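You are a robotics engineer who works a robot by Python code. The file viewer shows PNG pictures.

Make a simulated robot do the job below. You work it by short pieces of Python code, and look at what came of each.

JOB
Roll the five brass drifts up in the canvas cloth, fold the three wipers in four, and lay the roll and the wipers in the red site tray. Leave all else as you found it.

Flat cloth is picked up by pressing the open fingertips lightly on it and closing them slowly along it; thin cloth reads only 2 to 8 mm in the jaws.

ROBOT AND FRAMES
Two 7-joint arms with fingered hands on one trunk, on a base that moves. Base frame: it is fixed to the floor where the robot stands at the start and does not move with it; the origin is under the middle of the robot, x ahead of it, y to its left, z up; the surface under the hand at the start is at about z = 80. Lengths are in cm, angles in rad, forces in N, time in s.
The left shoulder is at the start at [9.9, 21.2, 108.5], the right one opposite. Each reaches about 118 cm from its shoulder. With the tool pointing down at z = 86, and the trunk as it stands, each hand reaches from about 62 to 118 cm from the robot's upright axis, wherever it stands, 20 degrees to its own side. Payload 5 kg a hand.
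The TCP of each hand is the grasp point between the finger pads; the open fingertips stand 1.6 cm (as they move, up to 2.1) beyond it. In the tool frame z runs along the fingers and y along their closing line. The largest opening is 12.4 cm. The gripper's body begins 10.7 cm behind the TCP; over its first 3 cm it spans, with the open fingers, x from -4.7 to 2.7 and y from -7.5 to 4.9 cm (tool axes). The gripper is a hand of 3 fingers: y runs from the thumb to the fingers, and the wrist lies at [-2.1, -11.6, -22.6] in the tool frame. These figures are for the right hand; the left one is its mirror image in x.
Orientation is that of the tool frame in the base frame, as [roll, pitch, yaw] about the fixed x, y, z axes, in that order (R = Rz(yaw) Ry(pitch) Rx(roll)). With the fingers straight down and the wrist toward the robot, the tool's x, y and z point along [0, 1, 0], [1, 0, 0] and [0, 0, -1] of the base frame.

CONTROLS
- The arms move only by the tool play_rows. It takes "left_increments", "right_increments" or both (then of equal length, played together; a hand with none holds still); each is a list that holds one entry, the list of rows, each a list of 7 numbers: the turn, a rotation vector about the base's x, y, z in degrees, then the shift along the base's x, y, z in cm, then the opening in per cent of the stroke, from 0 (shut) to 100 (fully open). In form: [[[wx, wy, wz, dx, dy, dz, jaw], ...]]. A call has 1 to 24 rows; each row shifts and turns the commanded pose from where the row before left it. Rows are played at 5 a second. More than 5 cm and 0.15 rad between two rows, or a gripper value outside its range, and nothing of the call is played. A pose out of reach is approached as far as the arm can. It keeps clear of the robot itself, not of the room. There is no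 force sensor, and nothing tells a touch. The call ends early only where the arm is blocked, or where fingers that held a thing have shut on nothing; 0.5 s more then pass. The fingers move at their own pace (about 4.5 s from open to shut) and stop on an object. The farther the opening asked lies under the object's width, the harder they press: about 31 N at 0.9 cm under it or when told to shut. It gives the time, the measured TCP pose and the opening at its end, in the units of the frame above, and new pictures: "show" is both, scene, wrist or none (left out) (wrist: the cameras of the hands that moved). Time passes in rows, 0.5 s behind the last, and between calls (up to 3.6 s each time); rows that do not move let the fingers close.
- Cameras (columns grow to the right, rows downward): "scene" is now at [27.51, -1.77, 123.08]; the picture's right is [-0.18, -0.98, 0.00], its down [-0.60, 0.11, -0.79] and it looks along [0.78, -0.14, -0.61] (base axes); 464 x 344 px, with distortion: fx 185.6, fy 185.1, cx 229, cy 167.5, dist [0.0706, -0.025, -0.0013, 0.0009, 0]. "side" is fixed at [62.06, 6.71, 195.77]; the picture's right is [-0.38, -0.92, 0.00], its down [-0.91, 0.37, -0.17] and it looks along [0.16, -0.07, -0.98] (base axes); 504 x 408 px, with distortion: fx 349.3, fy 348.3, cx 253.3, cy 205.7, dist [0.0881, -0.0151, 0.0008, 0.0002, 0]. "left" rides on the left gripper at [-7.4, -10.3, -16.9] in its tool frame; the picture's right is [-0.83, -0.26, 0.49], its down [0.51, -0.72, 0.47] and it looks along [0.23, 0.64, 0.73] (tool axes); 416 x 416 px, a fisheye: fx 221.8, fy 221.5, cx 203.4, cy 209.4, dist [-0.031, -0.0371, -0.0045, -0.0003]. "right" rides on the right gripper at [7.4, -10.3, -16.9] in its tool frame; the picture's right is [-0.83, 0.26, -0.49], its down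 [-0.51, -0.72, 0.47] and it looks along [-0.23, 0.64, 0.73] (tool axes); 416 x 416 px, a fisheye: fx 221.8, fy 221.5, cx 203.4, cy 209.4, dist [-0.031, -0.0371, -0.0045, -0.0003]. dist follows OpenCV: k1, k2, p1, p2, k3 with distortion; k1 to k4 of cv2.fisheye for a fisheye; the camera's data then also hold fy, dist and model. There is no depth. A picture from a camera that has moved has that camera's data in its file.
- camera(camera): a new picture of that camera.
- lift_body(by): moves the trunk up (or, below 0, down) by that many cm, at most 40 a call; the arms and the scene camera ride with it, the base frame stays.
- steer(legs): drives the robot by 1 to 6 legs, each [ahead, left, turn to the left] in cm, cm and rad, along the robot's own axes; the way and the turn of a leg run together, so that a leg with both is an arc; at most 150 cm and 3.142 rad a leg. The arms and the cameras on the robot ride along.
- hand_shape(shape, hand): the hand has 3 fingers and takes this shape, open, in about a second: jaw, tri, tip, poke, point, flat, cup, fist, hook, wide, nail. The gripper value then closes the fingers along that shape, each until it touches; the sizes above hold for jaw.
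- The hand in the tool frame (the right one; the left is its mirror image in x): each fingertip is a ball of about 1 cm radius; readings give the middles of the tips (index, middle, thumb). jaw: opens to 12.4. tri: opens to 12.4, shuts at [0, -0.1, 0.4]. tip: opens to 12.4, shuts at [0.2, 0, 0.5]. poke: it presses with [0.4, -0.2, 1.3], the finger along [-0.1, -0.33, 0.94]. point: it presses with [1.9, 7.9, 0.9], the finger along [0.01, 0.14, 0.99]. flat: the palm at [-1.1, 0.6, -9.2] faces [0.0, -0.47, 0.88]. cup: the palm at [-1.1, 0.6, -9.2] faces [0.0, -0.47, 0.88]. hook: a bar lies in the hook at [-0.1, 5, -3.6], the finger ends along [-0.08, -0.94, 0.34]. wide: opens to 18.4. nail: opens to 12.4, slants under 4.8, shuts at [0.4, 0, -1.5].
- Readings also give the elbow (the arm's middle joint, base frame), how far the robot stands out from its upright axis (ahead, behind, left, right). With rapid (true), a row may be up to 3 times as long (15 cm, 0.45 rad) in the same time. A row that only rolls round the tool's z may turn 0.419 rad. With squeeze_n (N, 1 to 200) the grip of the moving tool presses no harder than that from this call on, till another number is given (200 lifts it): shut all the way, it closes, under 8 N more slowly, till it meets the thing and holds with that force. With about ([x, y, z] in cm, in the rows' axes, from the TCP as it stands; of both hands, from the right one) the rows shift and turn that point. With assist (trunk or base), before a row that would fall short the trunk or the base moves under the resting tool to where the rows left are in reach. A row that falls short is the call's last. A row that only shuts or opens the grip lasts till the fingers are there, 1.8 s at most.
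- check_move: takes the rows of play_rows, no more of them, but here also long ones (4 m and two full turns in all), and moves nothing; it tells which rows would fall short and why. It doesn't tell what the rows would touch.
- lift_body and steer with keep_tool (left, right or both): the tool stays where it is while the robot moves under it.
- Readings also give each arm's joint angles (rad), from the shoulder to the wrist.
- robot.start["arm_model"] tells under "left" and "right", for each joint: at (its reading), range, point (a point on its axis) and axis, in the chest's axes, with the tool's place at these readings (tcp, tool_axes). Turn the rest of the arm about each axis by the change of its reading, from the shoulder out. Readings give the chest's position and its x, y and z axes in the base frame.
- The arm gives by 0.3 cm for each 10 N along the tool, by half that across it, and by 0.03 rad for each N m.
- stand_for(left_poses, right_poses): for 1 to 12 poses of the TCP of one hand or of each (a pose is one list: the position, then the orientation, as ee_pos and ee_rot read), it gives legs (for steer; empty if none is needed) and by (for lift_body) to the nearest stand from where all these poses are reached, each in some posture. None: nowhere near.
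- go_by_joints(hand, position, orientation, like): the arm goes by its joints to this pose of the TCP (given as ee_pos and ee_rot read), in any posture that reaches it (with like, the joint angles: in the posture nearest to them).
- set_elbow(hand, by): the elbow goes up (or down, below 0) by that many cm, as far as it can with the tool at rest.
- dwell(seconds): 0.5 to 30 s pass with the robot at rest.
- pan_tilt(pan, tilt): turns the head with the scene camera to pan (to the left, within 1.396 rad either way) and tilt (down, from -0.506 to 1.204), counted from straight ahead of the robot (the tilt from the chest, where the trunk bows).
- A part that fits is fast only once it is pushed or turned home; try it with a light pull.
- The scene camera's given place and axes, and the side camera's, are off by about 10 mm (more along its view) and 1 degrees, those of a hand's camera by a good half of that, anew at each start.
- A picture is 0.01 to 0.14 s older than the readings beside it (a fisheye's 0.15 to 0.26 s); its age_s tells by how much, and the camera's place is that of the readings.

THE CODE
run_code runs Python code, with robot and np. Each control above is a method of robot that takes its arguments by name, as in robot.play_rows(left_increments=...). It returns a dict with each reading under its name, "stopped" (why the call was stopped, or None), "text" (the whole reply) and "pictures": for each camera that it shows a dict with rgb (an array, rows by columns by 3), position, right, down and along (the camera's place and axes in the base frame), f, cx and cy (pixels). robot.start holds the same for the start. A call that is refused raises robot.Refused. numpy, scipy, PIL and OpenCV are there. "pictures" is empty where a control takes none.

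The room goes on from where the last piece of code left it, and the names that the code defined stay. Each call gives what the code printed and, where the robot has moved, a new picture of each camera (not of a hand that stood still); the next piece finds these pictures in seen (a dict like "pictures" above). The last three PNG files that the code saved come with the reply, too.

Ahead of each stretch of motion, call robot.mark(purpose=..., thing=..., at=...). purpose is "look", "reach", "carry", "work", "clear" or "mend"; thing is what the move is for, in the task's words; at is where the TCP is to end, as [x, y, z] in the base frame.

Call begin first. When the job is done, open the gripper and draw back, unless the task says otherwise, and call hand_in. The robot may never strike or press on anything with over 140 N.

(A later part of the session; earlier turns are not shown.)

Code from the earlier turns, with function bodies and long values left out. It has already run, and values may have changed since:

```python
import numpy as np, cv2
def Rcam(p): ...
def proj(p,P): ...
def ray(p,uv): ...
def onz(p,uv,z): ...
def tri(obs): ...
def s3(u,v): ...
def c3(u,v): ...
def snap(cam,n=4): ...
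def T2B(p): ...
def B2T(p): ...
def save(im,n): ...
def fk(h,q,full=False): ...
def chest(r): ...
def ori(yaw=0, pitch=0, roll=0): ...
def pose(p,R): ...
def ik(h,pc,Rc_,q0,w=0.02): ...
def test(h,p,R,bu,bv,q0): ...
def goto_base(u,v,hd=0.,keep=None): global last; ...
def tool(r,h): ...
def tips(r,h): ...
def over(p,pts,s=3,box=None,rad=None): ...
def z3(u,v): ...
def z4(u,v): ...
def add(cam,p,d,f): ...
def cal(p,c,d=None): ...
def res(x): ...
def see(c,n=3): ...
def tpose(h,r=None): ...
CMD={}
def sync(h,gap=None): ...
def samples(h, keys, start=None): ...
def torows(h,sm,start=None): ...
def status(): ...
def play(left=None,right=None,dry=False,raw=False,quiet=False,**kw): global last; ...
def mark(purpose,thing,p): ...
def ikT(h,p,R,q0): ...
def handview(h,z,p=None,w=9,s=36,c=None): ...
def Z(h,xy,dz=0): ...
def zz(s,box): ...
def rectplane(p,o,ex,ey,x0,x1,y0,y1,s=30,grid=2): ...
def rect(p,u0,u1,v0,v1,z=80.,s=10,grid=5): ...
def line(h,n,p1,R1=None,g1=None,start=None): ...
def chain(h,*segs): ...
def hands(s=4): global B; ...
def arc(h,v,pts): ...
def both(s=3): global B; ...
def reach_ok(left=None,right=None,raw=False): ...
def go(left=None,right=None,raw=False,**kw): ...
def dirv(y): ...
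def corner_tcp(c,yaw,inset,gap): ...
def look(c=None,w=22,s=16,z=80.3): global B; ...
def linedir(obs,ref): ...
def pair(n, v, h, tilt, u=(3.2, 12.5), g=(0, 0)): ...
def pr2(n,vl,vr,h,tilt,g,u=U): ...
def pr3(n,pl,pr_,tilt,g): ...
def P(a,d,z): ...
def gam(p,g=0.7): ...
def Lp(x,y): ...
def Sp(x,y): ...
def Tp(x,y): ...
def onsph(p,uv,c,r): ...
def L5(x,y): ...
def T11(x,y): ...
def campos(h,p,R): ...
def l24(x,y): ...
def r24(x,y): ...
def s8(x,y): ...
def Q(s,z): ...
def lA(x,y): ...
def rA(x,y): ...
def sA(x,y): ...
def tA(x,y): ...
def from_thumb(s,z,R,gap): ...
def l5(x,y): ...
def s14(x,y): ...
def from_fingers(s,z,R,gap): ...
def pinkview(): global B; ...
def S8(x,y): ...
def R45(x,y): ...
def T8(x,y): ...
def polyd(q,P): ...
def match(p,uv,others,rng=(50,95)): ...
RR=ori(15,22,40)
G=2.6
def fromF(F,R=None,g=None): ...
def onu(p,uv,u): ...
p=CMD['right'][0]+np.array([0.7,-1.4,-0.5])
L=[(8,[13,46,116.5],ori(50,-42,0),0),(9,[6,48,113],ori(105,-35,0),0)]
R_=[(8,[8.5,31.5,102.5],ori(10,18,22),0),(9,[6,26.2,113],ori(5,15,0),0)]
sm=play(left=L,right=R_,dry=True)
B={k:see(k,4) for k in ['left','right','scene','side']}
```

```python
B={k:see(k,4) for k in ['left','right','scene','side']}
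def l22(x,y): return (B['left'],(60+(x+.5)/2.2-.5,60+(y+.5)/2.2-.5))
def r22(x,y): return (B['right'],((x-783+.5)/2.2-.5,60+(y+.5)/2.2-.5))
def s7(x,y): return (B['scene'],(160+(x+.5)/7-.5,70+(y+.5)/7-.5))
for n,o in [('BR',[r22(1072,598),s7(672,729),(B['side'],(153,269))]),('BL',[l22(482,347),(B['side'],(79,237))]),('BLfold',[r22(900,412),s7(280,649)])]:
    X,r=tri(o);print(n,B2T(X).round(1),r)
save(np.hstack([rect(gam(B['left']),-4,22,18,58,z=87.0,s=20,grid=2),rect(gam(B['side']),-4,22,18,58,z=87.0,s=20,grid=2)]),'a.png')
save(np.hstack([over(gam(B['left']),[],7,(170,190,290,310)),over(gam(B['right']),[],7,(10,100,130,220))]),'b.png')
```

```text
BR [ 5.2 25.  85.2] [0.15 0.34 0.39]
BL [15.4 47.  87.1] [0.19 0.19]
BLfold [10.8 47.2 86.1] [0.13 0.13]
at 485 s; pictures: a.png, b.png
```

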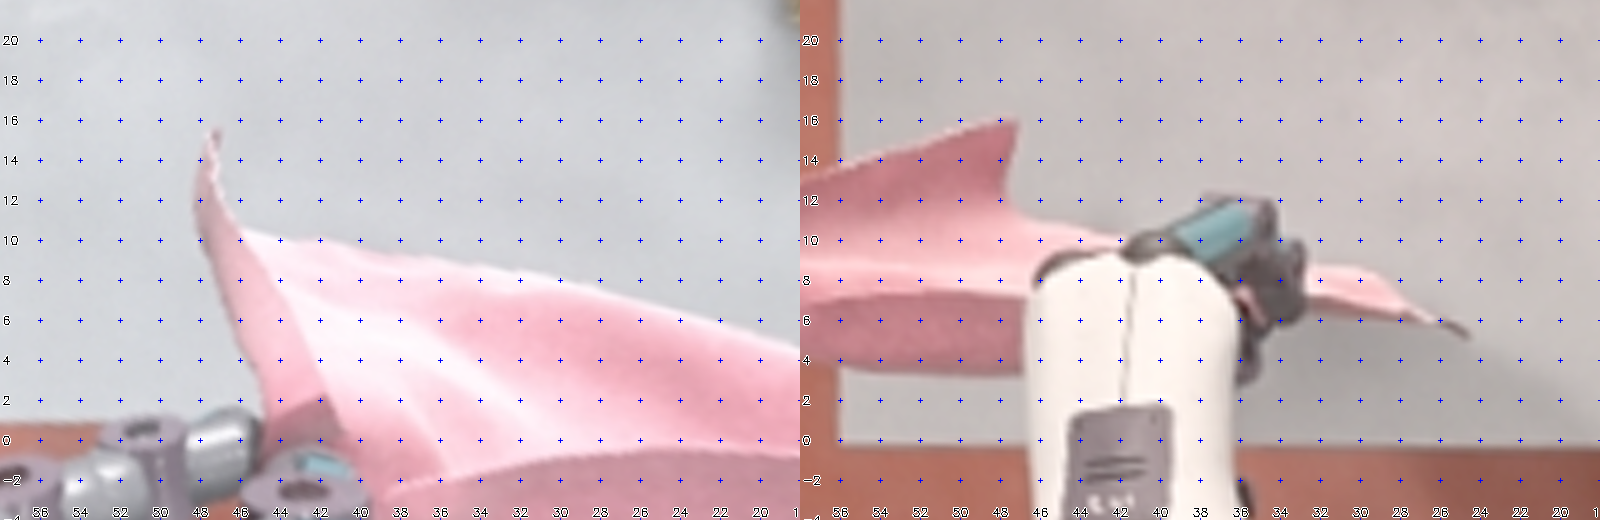

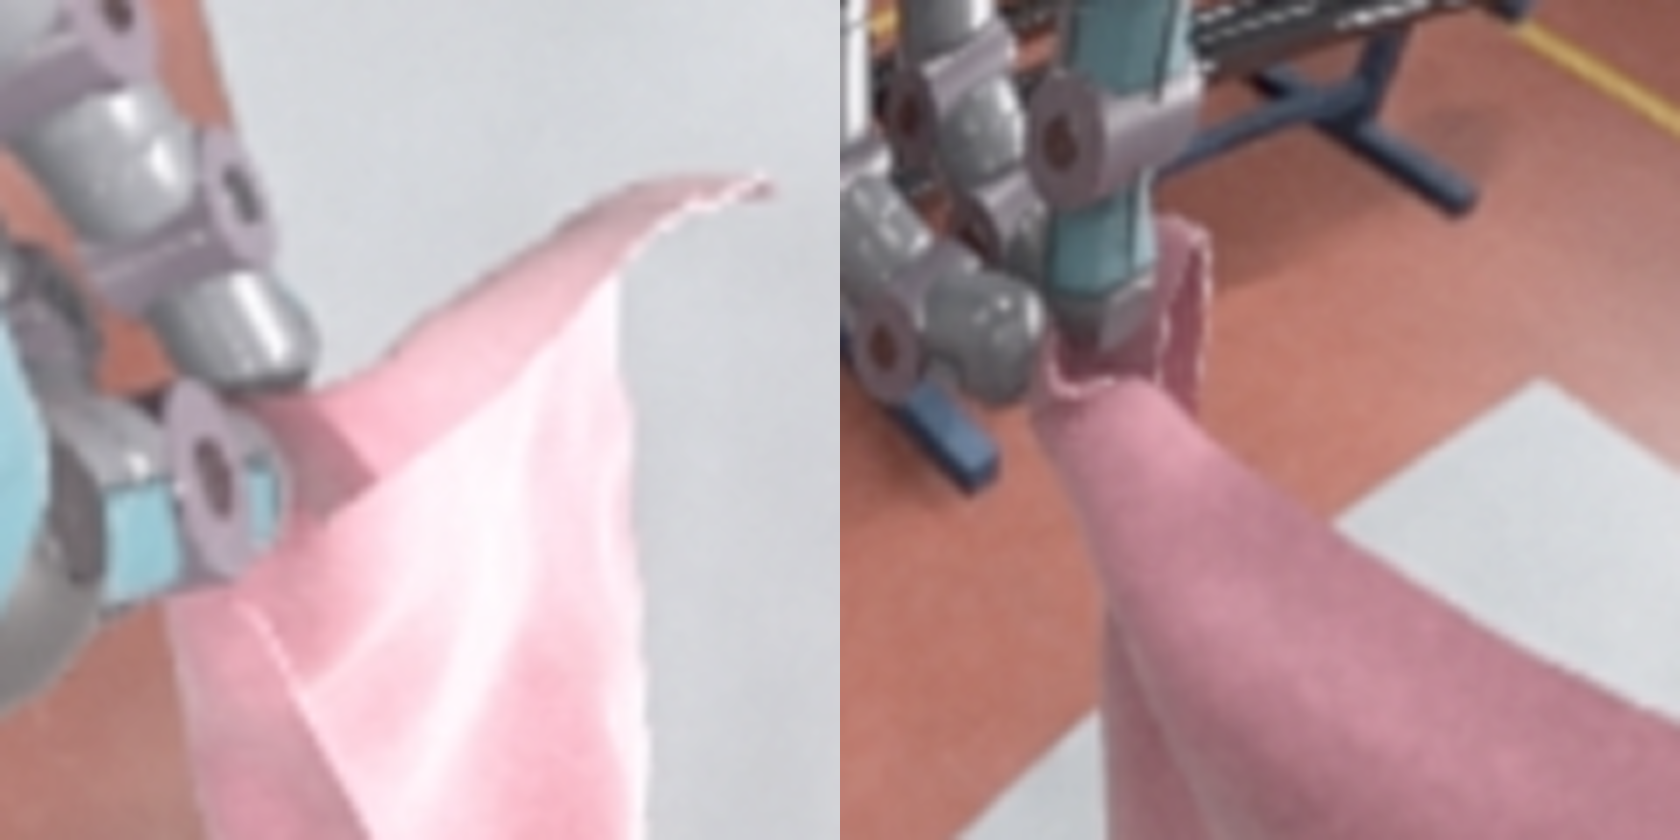

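```python
for a in [(105,-35,40),(95,-35,45),(90,-45,60),(80,-45,50)]:
    print(a,reach_ok(left=[(10,[8,48.8,113],ori(*a),0)]))
    R=ori(*a);print('  side edge dir',((R[:,2]-R[:,0])/2**.5).round(2),'top edge dir',((R[:,2]+R[:,0])/2**.5).round(2),'normal',R[:,1].round(2))
R=ori(105,-35,0);print('now  side edge dir',((R[:,2]-R[:,0])/2**.5).round(2),'top edge dir',((R[:,2]+R[:,0])/2**.5).round(2),'normal',R[:,1].round(2))
```

```text
(105, -35, 40) True
  side edge dir [ 0.27 -0.35 -0.9 ] top edge dir [-0.78 -0.63  0.01] normal [-0.57  0.7  -0.44]
(95, -35, 45) True
  side edge dir [ 0.13 -0.4  -0.91] top edge dir [-0.87 -0.48  0.09] normal [-0.48  0.78 -0.41]
left hand would fall short: row 10 (row 10: joint 5, 6 at its end (1 is at the shoulder); short by 0.2 cm and 0.052 rad; no clear posture reaches the last pose from here; it does with the base 10.0 cm ahead and 0.0 to the left; it does with the tool turned by [-0.122, 0.052, 0.227] rad about the base axes; with assist the robot looks for a place from which the rows are in reach)
left fingertips at the last pose, as now bent (base frame): [[83.5, 57.3, 111.4], [82.6, 57.3, 114.0], [83.8, 56.1, 113.0]]
(90, -45, 60) False
  side edge dir [-0.08 -0.5  -0.86] top edge dir [-0.79 -0.5   0.36] normal [-0.61  0.71 -0.35]
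(80, -45, 50) True
  side edge dir [-0.02 -0.5  -0.86] top edge dir [-0.91 -0.35  0.22] normal [-0.41  0.79 -0.45]
now  side edge dir [ 0.79 -0.21 -0.58] top edge dir [-0.58 -0.57 -0.58] normal [-0.21  0.79 -0.57]
at 485 s; pictures: scene, side
```

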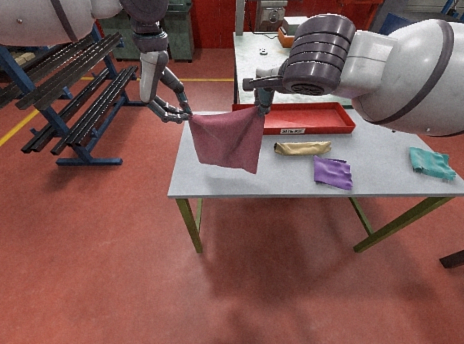

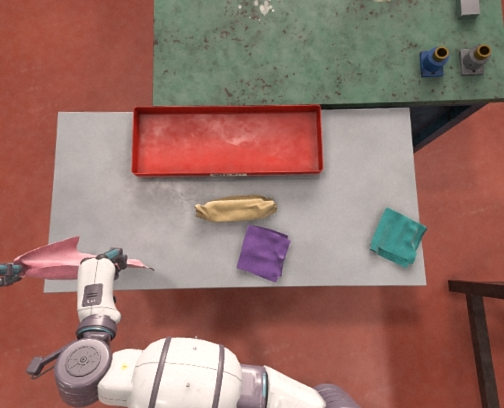

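```python
for a in [(120,-25,45),(115,-30,45),(105,-35,40)]:
    R=ori(*a)
    ok=reach_ok(left=[(6,[8,48.8,113],R,0),(4,[10,48.8,106],R,0),(8,[28,48.8,90],R,0)],right=[(6,[6,26.0,113],ori(5,15,0),0),(4,[8,26,106],ori(5,15,0),0),(8,[27,26,90],ori(5,5,0),0)])
    print(a,ok,R[:,1].round(2))
```

```text
left hand would fall short: row 15, 16, 17, 18 (row 15: joint 3, 6 at its end (1 is at the shoulder); short by 3.1 cm and 0.0 rad; no clear posture reaches the last pose from here; it does with the base 10.0 cm ahead and 0.0 to the left and the trunk moved by -15.0; with assist the robot looks for a place from which the rows are in reach)
left fingertips at the last pose, as now bent (base frame): [[102.4, 50.3, 88.5], [100.9, 49.6, 90.8], [102.6, 48.9, 89.9]]
right fingertips at the last pose, as now bent (base frame): [[94.2, 29.1, 89.5], [92.8, 26.9, 89.7], [92.7, 28.7, 89.6]]
(120, -25, 45) False [-0.71  0.64 -0.3 ]
left hand would fall short: row 15, 16, 17, 18 (row 15: joint 3, 5, 6 at its end (1 is at the shoulder); short by 2.5 cm and 0.0 rad; no clear posture reaches the last pose from here; it does with the base 10.0 cm ahead and 0.0 to the left and the trunk moved by -15.0; with assist the robot looks for a place from which the rows are in reach)
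left fingertips at the last pose, as now bent (base frame): [[102.4, 50.2, 88.5], [100.9, 49.7, 90.7], [102.6, 48.9, 90.0]]
right fingertips at the last pose, as now bent (base frame): [[94.2, 29.1, 89.5], [92.8, 26.9, 89.7], [92.7, 28.7, 89.6]]
(115, -30, 45) False [-0.69  0.64 -0.35]
left hand would fall short: row 15, 16, 17, 18 (row 15: joint 6 at its end (1 is at the shoulder); short by 0.7 cm and 0.0 rad; no clear posture reaches the last pose from here; it does with the base 10.0 cm ahead and 0.0 to the left and the trunk moved by -15.0; with assist the robot looks for a place from which the rows are in reach)
left fingertips at the last pose, as now bent (base frame): [[102.7, 50.1, 88.4], [100.9, 49.9, 90.6], [102.5, 48.9, 90.0]]
right fingertips at the last pose, as now bent (base frame): [[94.2, 29.1, 89.5], [92.8, 26.9, 89.7], [92.7, 28.7, 89.6]]
(105, -35, 40) False [-0.57  0.7  -0.44]
at 485 s; pictures: scene, side
```

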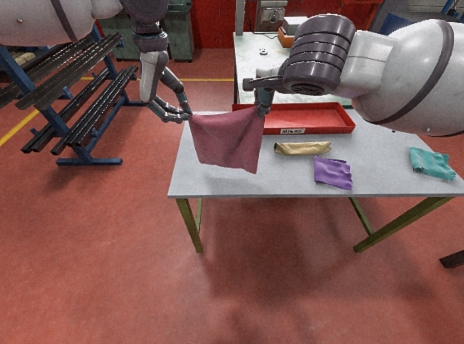

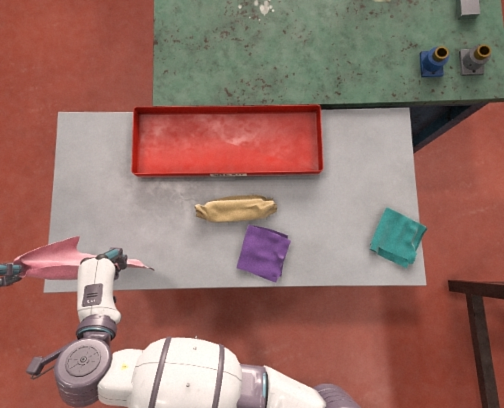

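```python
try: go(left=[(8,[7,48.9,113],ori(120,-25,45),0),(2,None,None,0)])
except RuntimeError: pass
last=robot.dwell(seconds=0.6)
B={k:see(k,4) for k in ['left','right','scene','side']}
save(np.hstack([rect(gam(B['left']),-4,22,18,58,z=87.0,s=20,grid=2),rect(gam(B['side']),-4,22,18,58,z=87.0,s=20,grid=2)]),'a.png')
save(np.hstack([over(gam(B['scene']),[],6,(160,70,300,200)),over(gam(B['right']),[],3,(0,90,260,350))]),'b.png')
```

```text
left at [  6.93  48.87 113.06] err [-0.07 -0.03  0.06] rot [-0.13 -0.04  0.15] gap 0.26 tips [-1.19  1.16  0.41  1.51  0.56  0.26 -0.12 -0.35  0.09] q [ 2.22  0.59 -1.9   1.31  2.47 -1.93  2.76] elb [-15.05  80.87 137.21]
right at [  5.99  26.23 113.04] err [-0.01  0.03  0.04] rot [ 0.01 -0.16 -0.04] gap 0.0 tips [ 0.79  0.88  0.6  -1.64  0.07  0.35  0.   -0.5   0.42] q [ 1.86  0.87 -1.36  2.26  0.72 -1.45  1.29] elb [-22.55 -19.53 125.29]
at 488 s; pictures: scene, left, side, a.png, b.png
```

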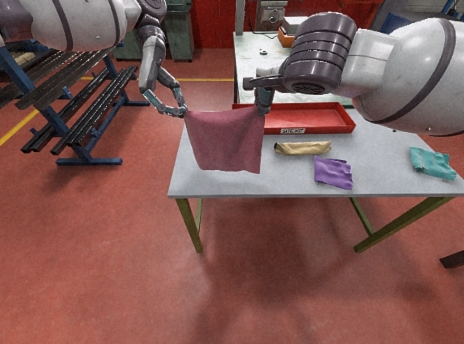

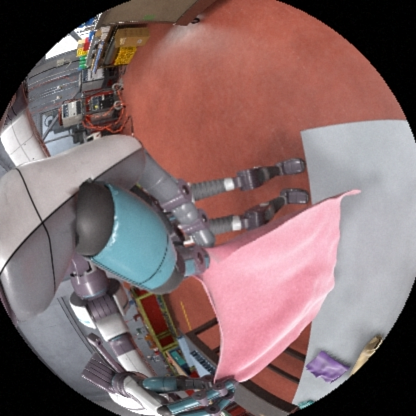

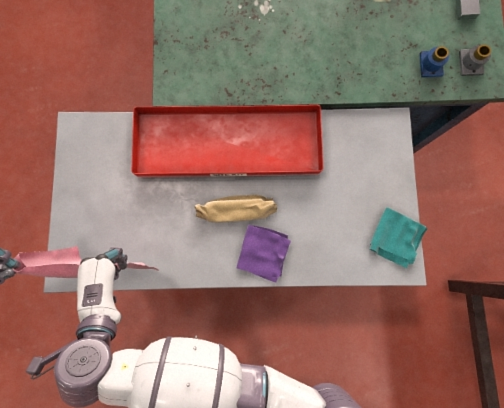

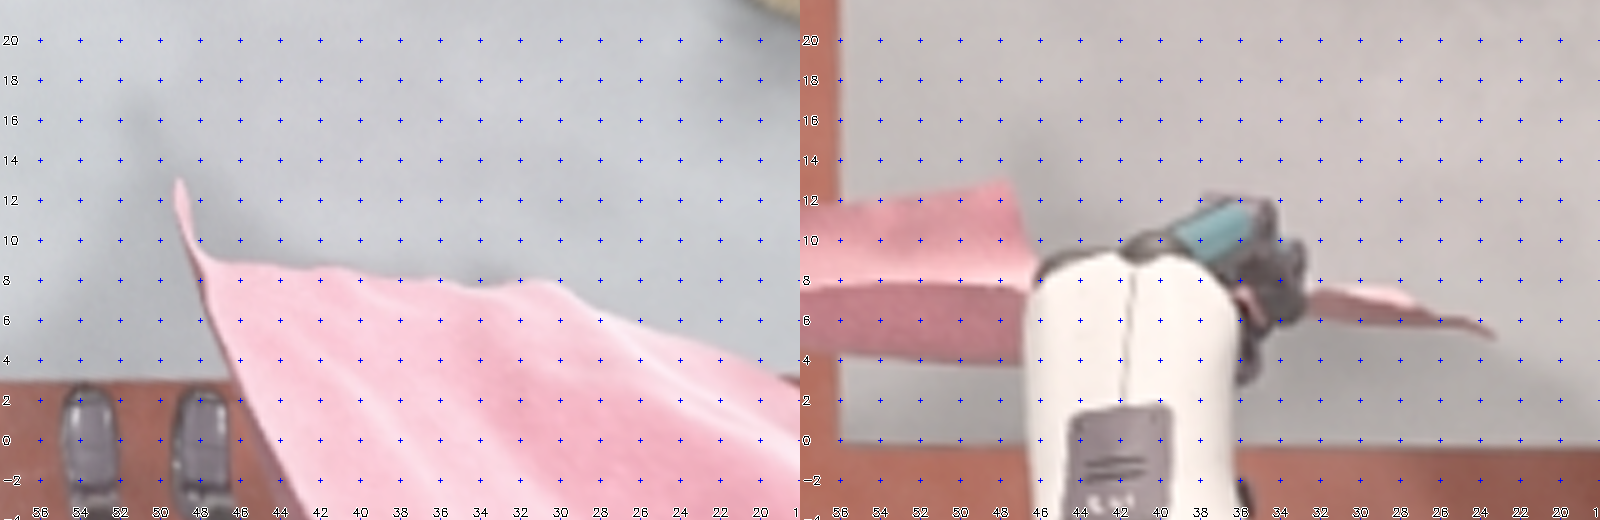

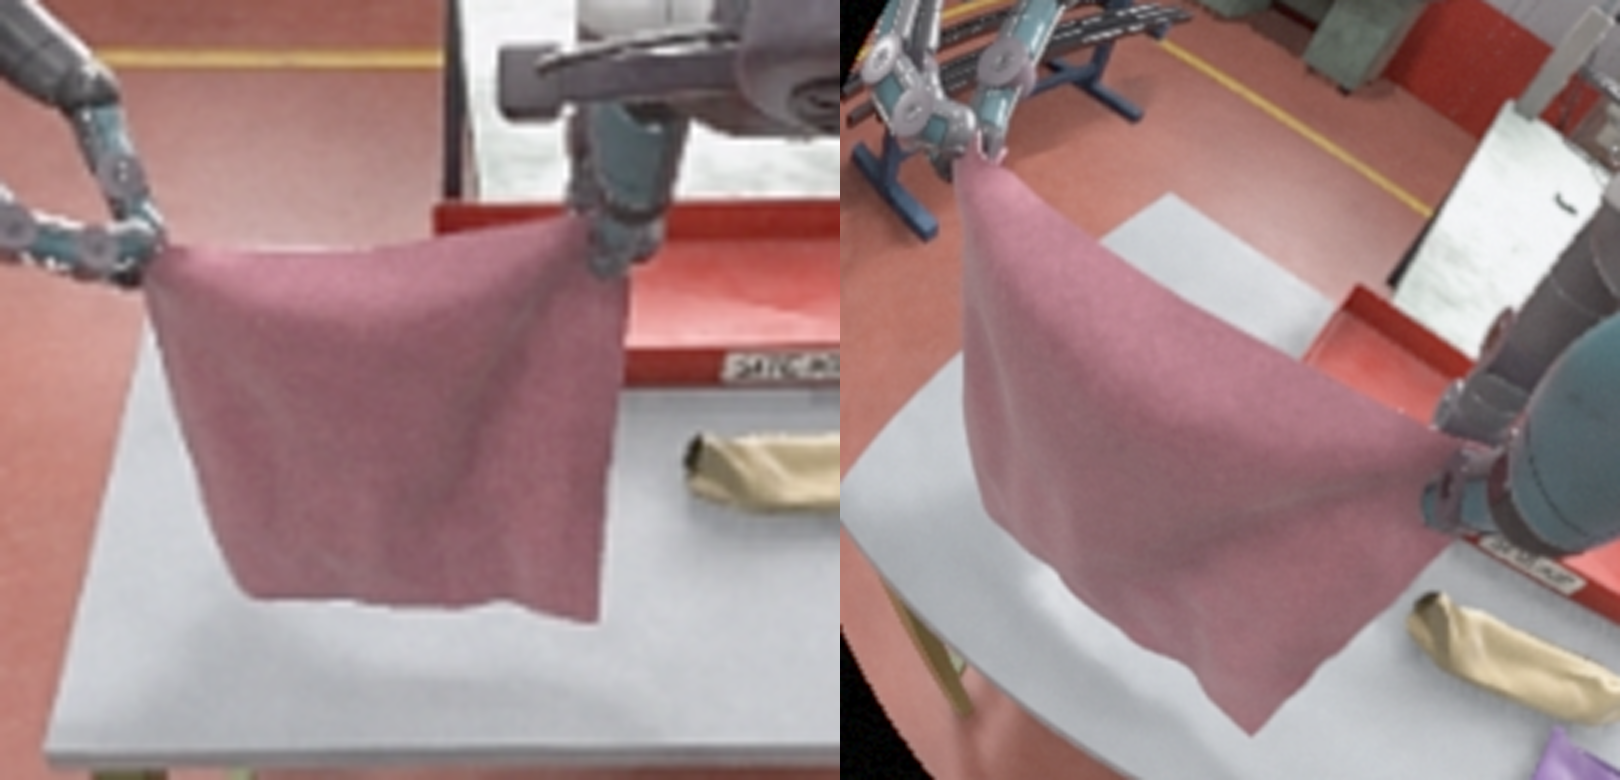

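```python
L=[(5,[9,48.3,106.3],ori(120,-25,45),0),(5,[15,45.4,100.8],ori(118,-25,40),0),(8,[27.5,44.9,89.6],ori(105,-25,22),0)]
R_=[(5,[8.5,25.5,107.3],ori(5,12,0),0),(5,[15,22.6,101.8],ori(5,8,0),0),(8,[27.5,22.1,90.6],ori(5,5,0),0)]
mark('work','pink wiper',[27.5,22.1,90.6])
try: go(left=L,right=R_)
except RuntimeError: pass
B={k:see(k,4) for k in ['left','right','scene','side']}
save(np.hstack([over(gam(B['left']),[],2.2,(60,60,416,416)),over(gam(B['right']),[],2.2,(0,60,356,416))]),'a.png')
save(np.hstack([rect(gam(B[k]),0,34,12,54,z=80.0,s=13,grid=2) for k in ['left','side','scene']]),'b.png')
```

```text
left hand would fall short: row 16, 17 (row 16: the arm is stretched; short by 0.6 cm and 0.017 rad; the last pose is in reach with the trunk moved by -5.0 cm; with assist the robot looks for a place from which the rows are in reach)
left fingertips at the last pose, as now bent (base frame): [[101.3, 46.7, 88.4], [98.9, 46.6, 89.8], [100.5, 45.5, 89.6]]
right fingertips at the last pose, as now bent (base frame): [[93.3, 25.2, 90.1], [91.8, 23.0, 90.3], [91.7, 24.8, 90.2]]
Traceback (most recent call last):
  File "code158", line 4, in <module>
    try: go(left=L,right=R_)
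         ~~^^^^^^^^^^^^^^^^^
  File "code55", line 13, in go
    assert reach_ok(left,right,raw),'out of reach'
           ~~~~~~~~^^^^^^^^^^^^^^^^
AssertionError: out of reach
at 488 s; pictures: scene, side
```

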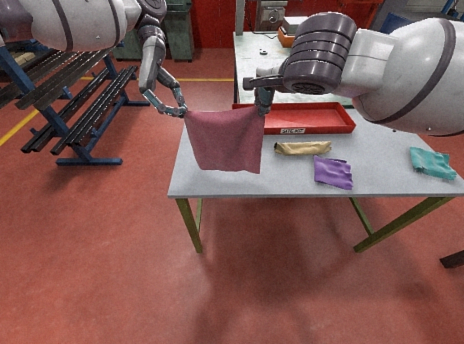

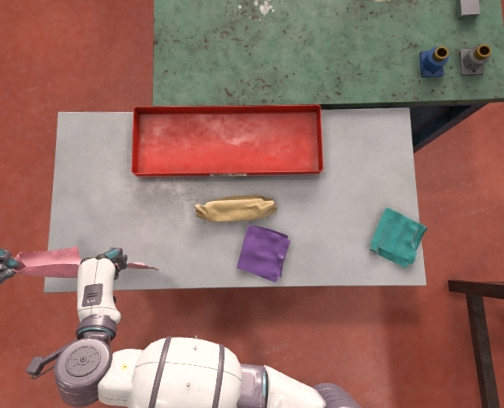

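```python
L=[(5,[9,48.3,106.3],ori(120,-25,45),0),(5,[15,45.4,100.8],ori(116,-25,35),0),(8,[27.0,44.9,90.0],ori(102,-25,10),0)]
R_=[(5,[8.5,25.5,107.3],ori(5,12,0),0),(5,[15,22.6,101.8],ori(5,8,0),0),(8,[27.0,22.1,91.0],ori(5,5,0),0)]
try: go(left=L,right=R_)
except RuntimeError: pass
B={k:see(k,4) for k in ['left','right','scene','side']}
save(np.hstack([over(gam(B['left']),[],2.2,(60,60,416,416)),over(gam(B['right']),[],2.2,(0,60,356,416))]),'a.png')
save(np.hstack([rect(gam(B[k]),0,34,12,54,z=80.0,s=13,grid=2) for k in ['left','side','scene']]),'b.png')
```

```text
left at [26.88 44.86 90.07] err [-0.12 -0.04  0.07] rot [ 0.11 -0.07 -0.23] gap 0.26 tips [-1.19  1.16  0.41  1.51  0.56  0.26 -0.07 -0.51  0.12] q [ 2.01  0.21 -2.07  0.83  1.91 -1.51  2.32] elb [ -8.26  63.76 128.5 ]
right at [27.06 22.1  90.99] err [ 0.06 -0.   -0.01] rot [-0.1  -0.2   0.13] gap 0.0 tips [ 0.84  0.9   0.71 -1.59  0.17  0.34  0.   -0.5   0.42] q [ 1.68  0.66 -1.48  1.52  0.76 -0.99  0.97] elb [-17.76 -11.98 117.32]
at 492 s; pictures: scene, right, left, side, a.png, b.png
```

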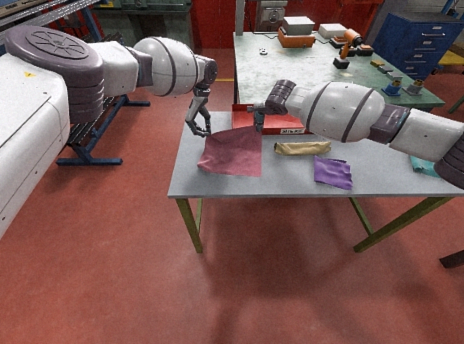

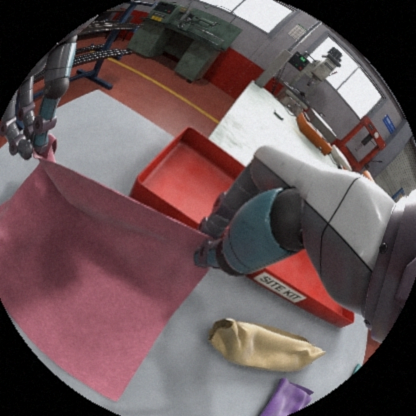

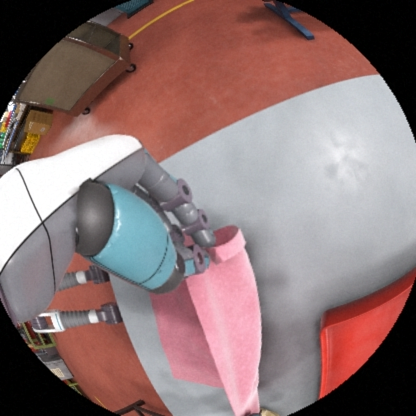

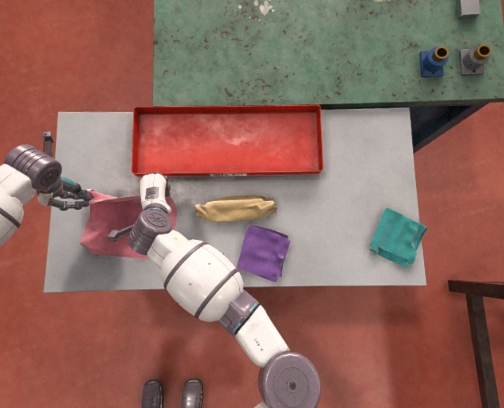

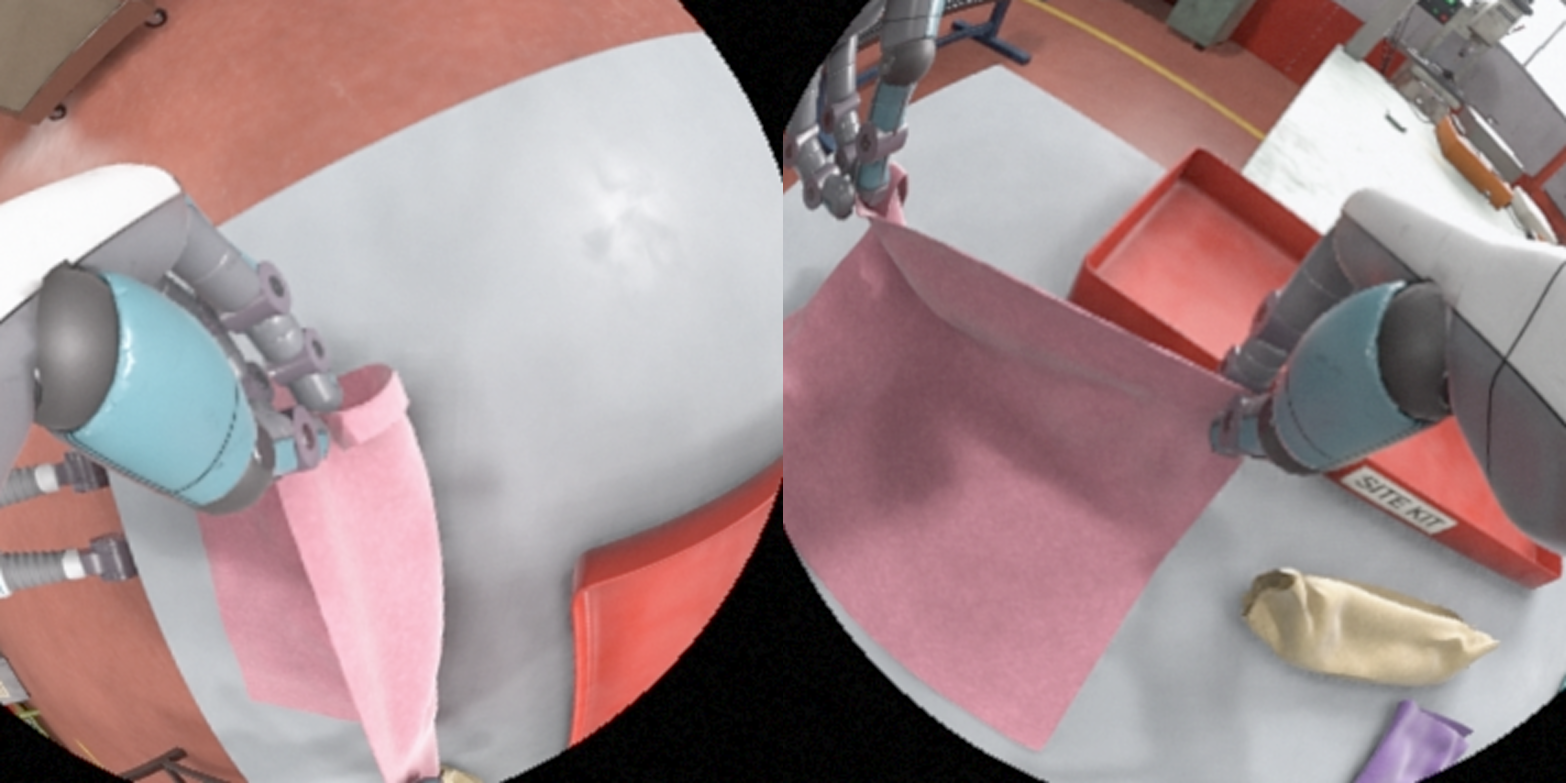

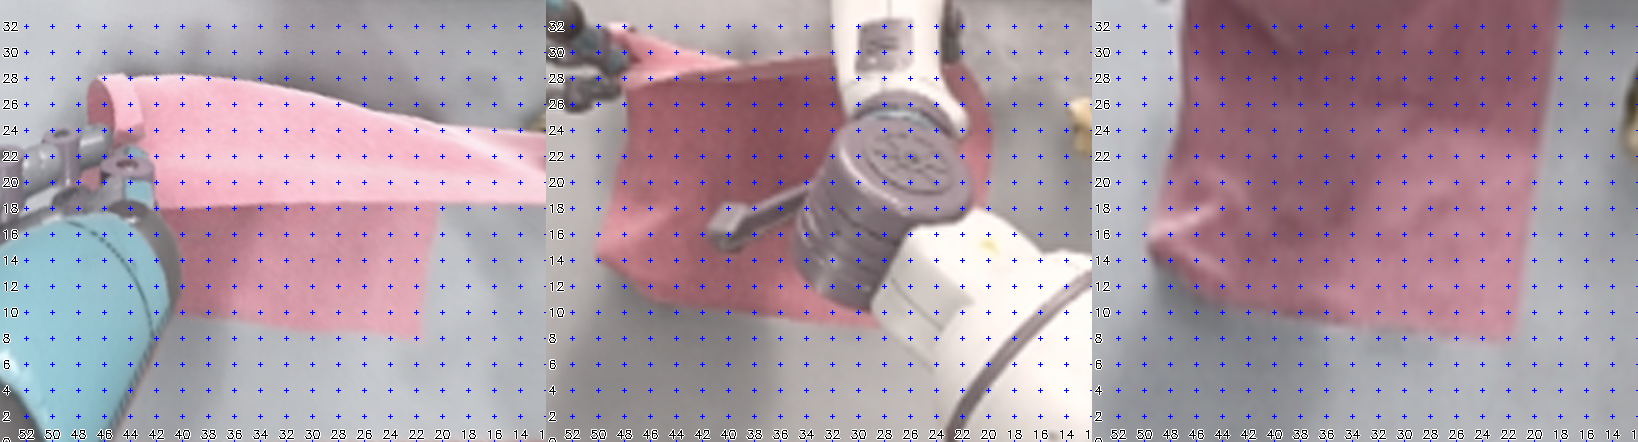

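```python
L=[(4,[24.9,45.2,92.2],ori(105,-25,5),0),(4,[18.6,45.9,88.2],ori(112,-22,0),0),(4,[14.8,46.6,84.0],ori(118,-18,0),0)]
R_=[(4,[22.3,22.6,93.3],ori(2,8,0),0),(4,[14.9,23.5,88.4],ori(-2,22,0),0),(4,[10.8,24.0,83.5],ori(-3,33,0),0)]
mark('work','pink wiper',[10.8,24.0,83.5])
try: go(left=L,right=R_)
except RuntimeError: pass
B={k:see(k,4) for k in ['left','right','scene','side']}
save(np.hstack([over(gam(B['left']),[],2.2,(60,60,416,416)),over(gam(B['right']),[],2.2,(0,60,356,416))]),'a.png')
save(np.hstack([rect(gam(B[k]),2,32,14,56,z=80.3,s=13,grid=2) for k in ['left','side','scene']]),'b.png')
```

```text
left at [14.71 46.53 83.99] err [-0.09 -0.07 -0.01] rot [-0.06  0.42 -0.1 ] gap 0.26 tips [-1.19  1.16  0.41  1.51  0.56  0.26 -0.14 -0.45  0.22] q [ 2.17  0.29 -2.35  1.41  1.9  -1.24  3.  ] elb [ -9.56  68.18 135.1 ]
right at [10.85 24.06 83.49] err [ 0.05  0.06 -0.01] rot [-0.   -0.09  0.22] gap 0.0 tips [ 0.84  0.9   0.71 -1.59  0.17  0.34  0.   -0.5   0.42] q [ 1.34  0.79 -1.56  2.   -0.29 -1.26  1.68] elb [-26.95 -16.98 106.98]
at 495 s; pictures: scene, right, left, side, a.png, b.png
```

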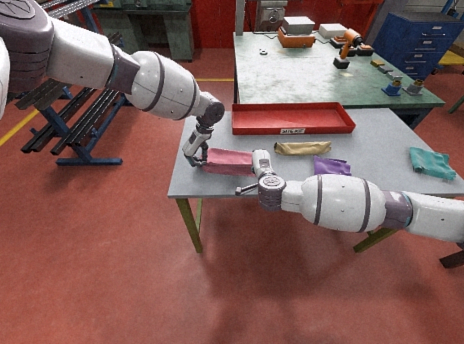

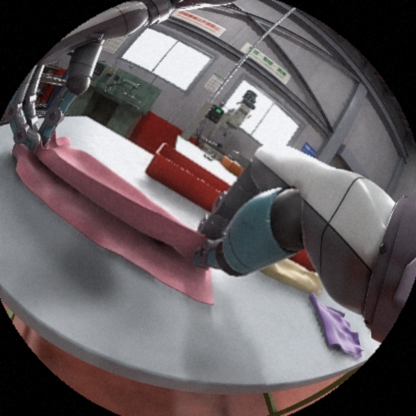

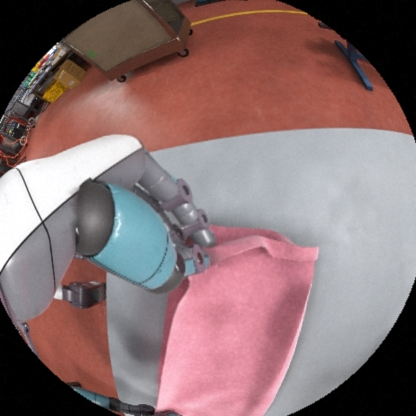

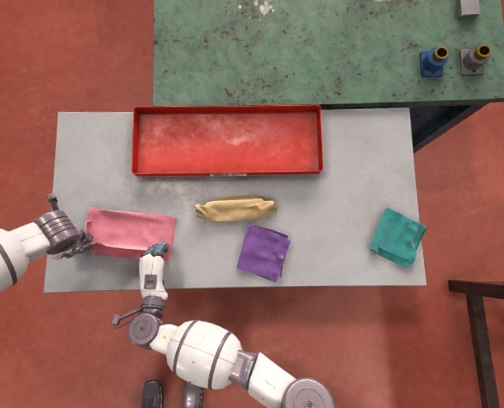

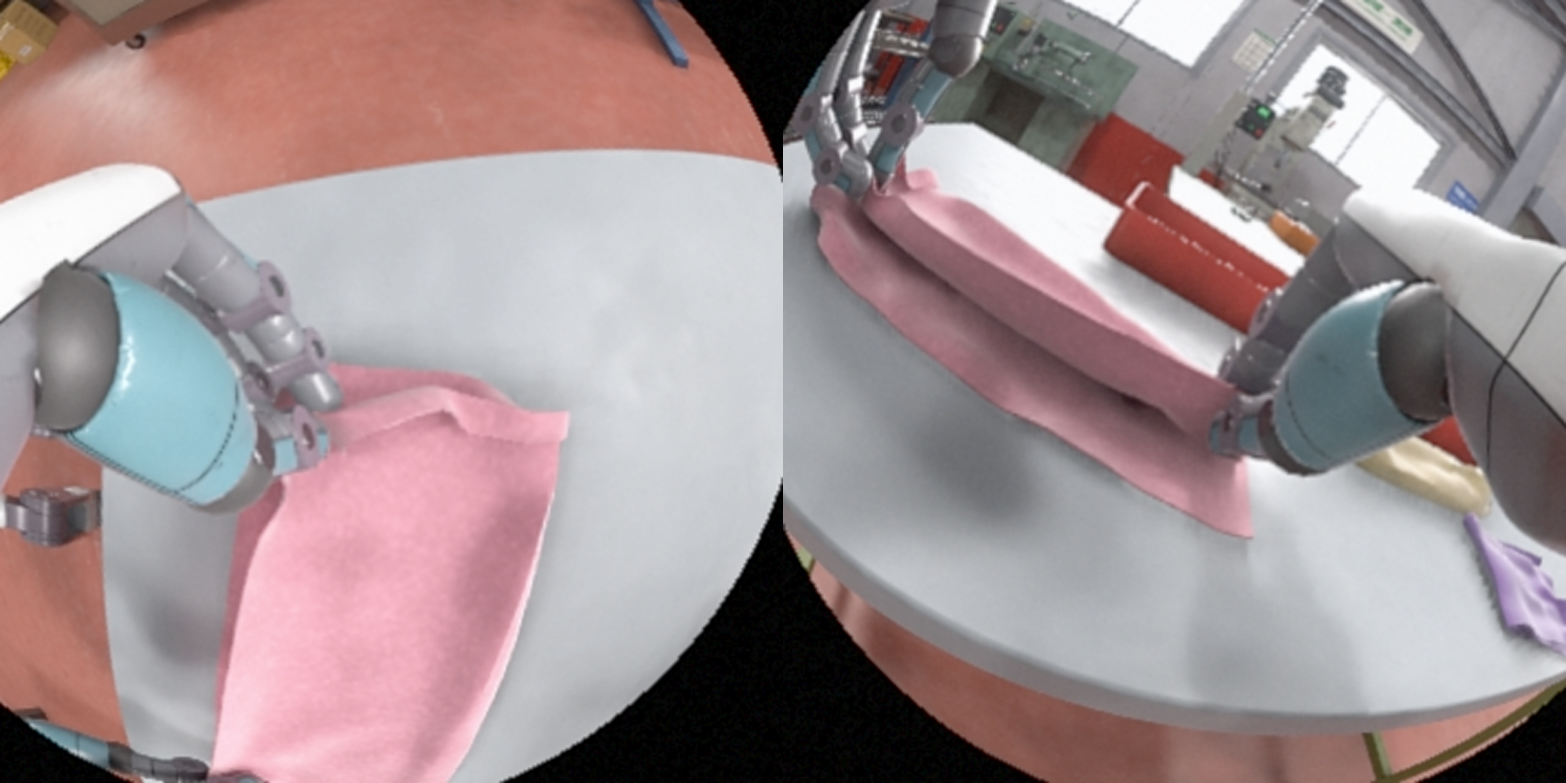

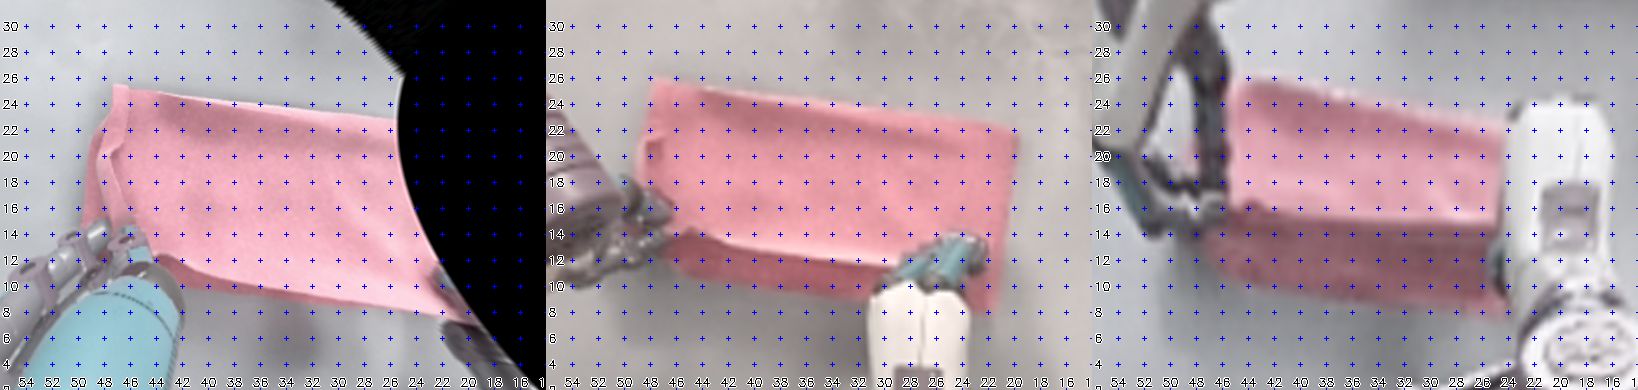

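```python
status()
```

```text
left at [14.71 46.53 83.99] err [-0.09 -0.07 -0.01] rot [-0.06  0.42 -0.1 ] gap 0.26 tips [-1.19  1.16  0.41  1.51  0.56  0.26 -0.14 -0.45  0.22] q [ 2.17  0.29 -2.35  1.41  1.9  -1.24  3.  ] elb [ -9.56  68.18 135.1 ]
right at [10.85 24.06 83.49] err [ 0.05  0.06 -0.01] rot [-0.   -0.09  0.22] gap 0.0 tips [ 0.84  0.9   0.71 -1.59  0.17  0.34  0.   -0.5   0.42] q [ 1.34  0.79 -1.56  2.   -0.29 -1.26  1.68] elb [-26.95 -16.98 106.98]
at 495 s; pictures: none, as the robot has not moved
```

```python
look(c=(17,35,82),w=22,s=16)
save(rect(B['side'],-5,62,-66,66,z=80.3,s=9,grid=10),'c.png')
```

```text
at 495 s; pictures: a.png, b.png, c.png
```

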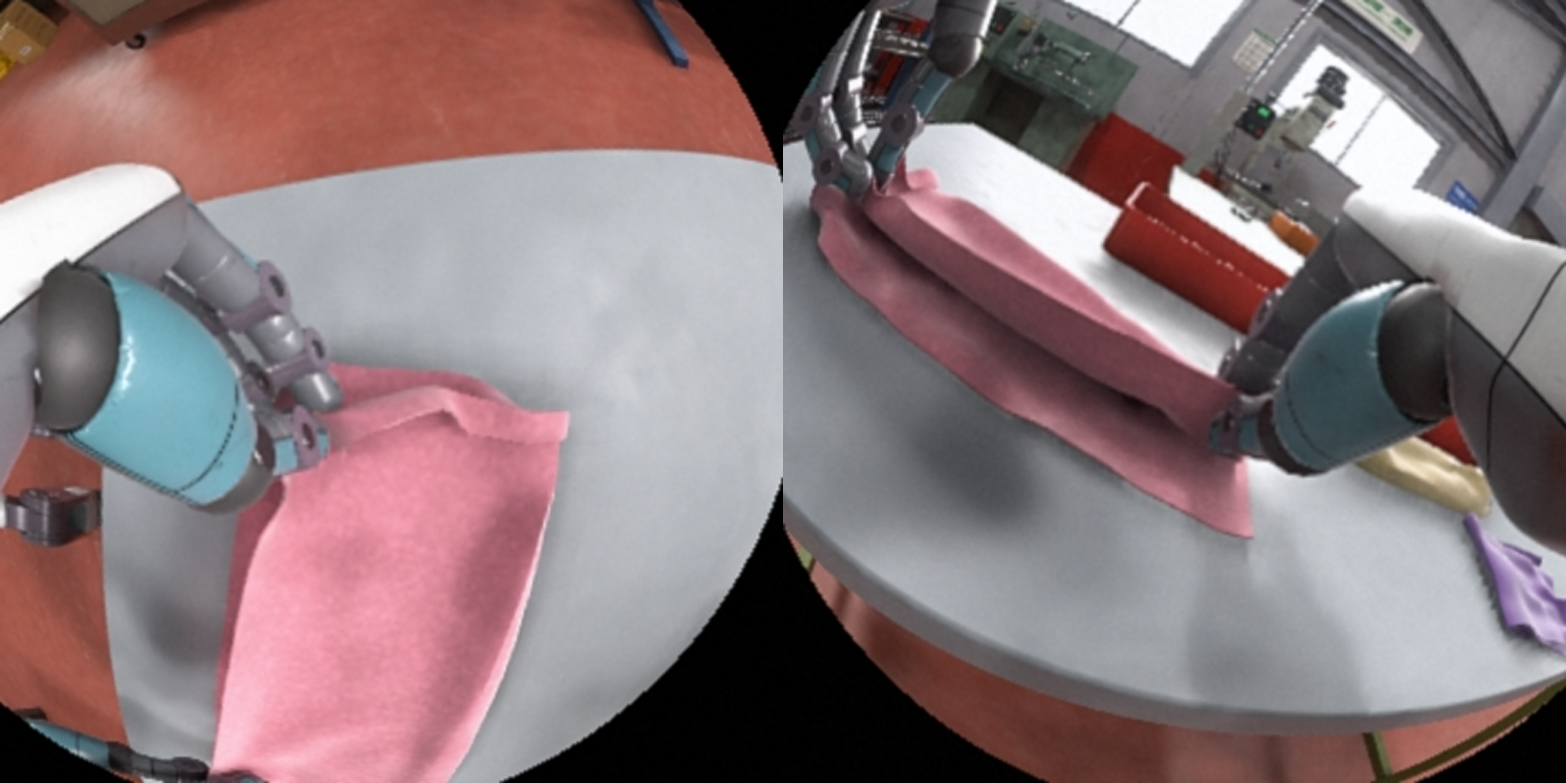

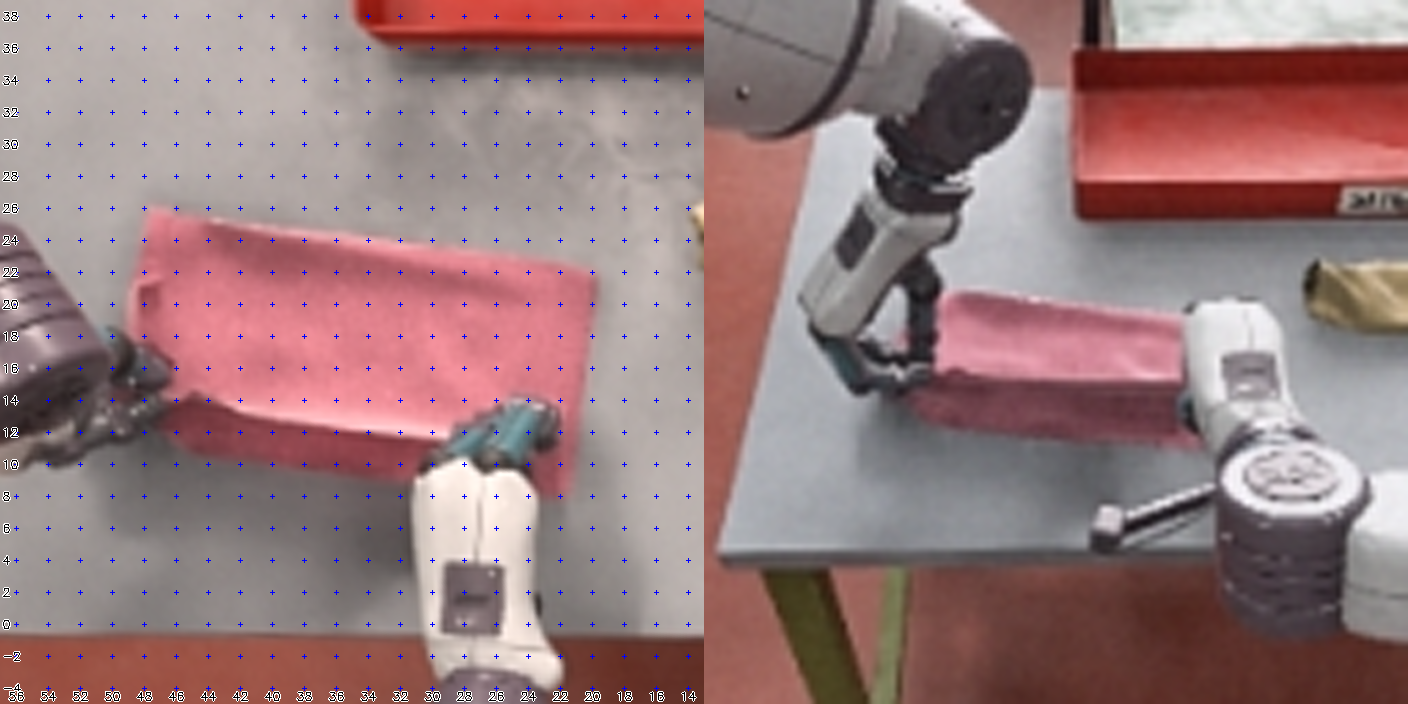

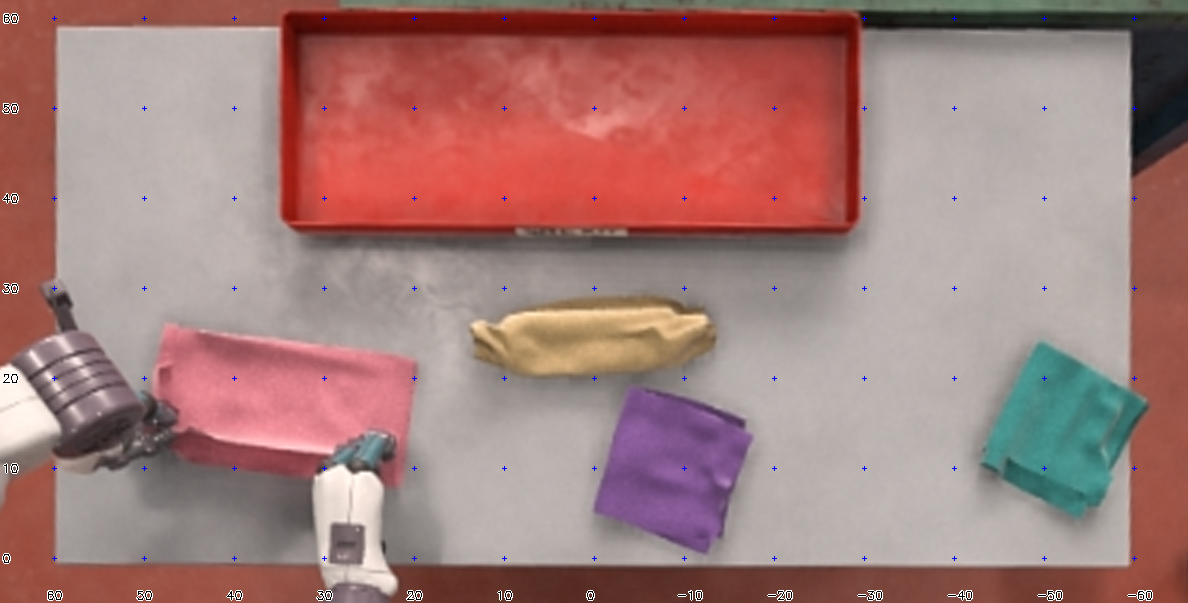

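```python
mark('work','pink wiper',(10,24.1,83.6))
Lk=chain('left',(3,np.array([13.7,47.0,83.5]),ori(118,-18,0),0.),(5,np.array([13.5,47.3,83.9]),ori(118,-18,0),2.6))
Rk=chain('right',(3,np.array([9.9,24.1,83.4]),ori(-3,37,0),0.),(5,np.array([9.6,24.1,84.1]),ori(-3,38,0),3.0))
go(left=Lk,right=Rk,raw=True)
look(c=(17,35,82),w=22,s=16)
```

```text
left at [13.44 47.18 83.94] err [-0.06 -0.12  0.04] rot [-0.06  0.42  0.01] gap 2.46 tips [-0.77  2.21  0.48  1.56  2.17  0.43  0.05 -2.28  0.41] q [ 2.21  0.28 -2.43  1.46  1.94 -1.18  3.  ] elb [ -9.75  67.82 136.91]
right at [ 9.65 24.1  84.11] err [0.05 0.   0.01] rot [ 0.22 -0.09  0.22] gap 2.22 tips [ 0.86  2.28  0.46 -1.63  2.17  0.48 -0.11 -2.24  0.4 ] q [ 1.3   0.8  -1.57  2.03 -0.43 -1.29  1.73] elb [-28.05 -17.2  106.1 ]
at 497 s; pictures: scene, right, left, side, a.png, b.png
```

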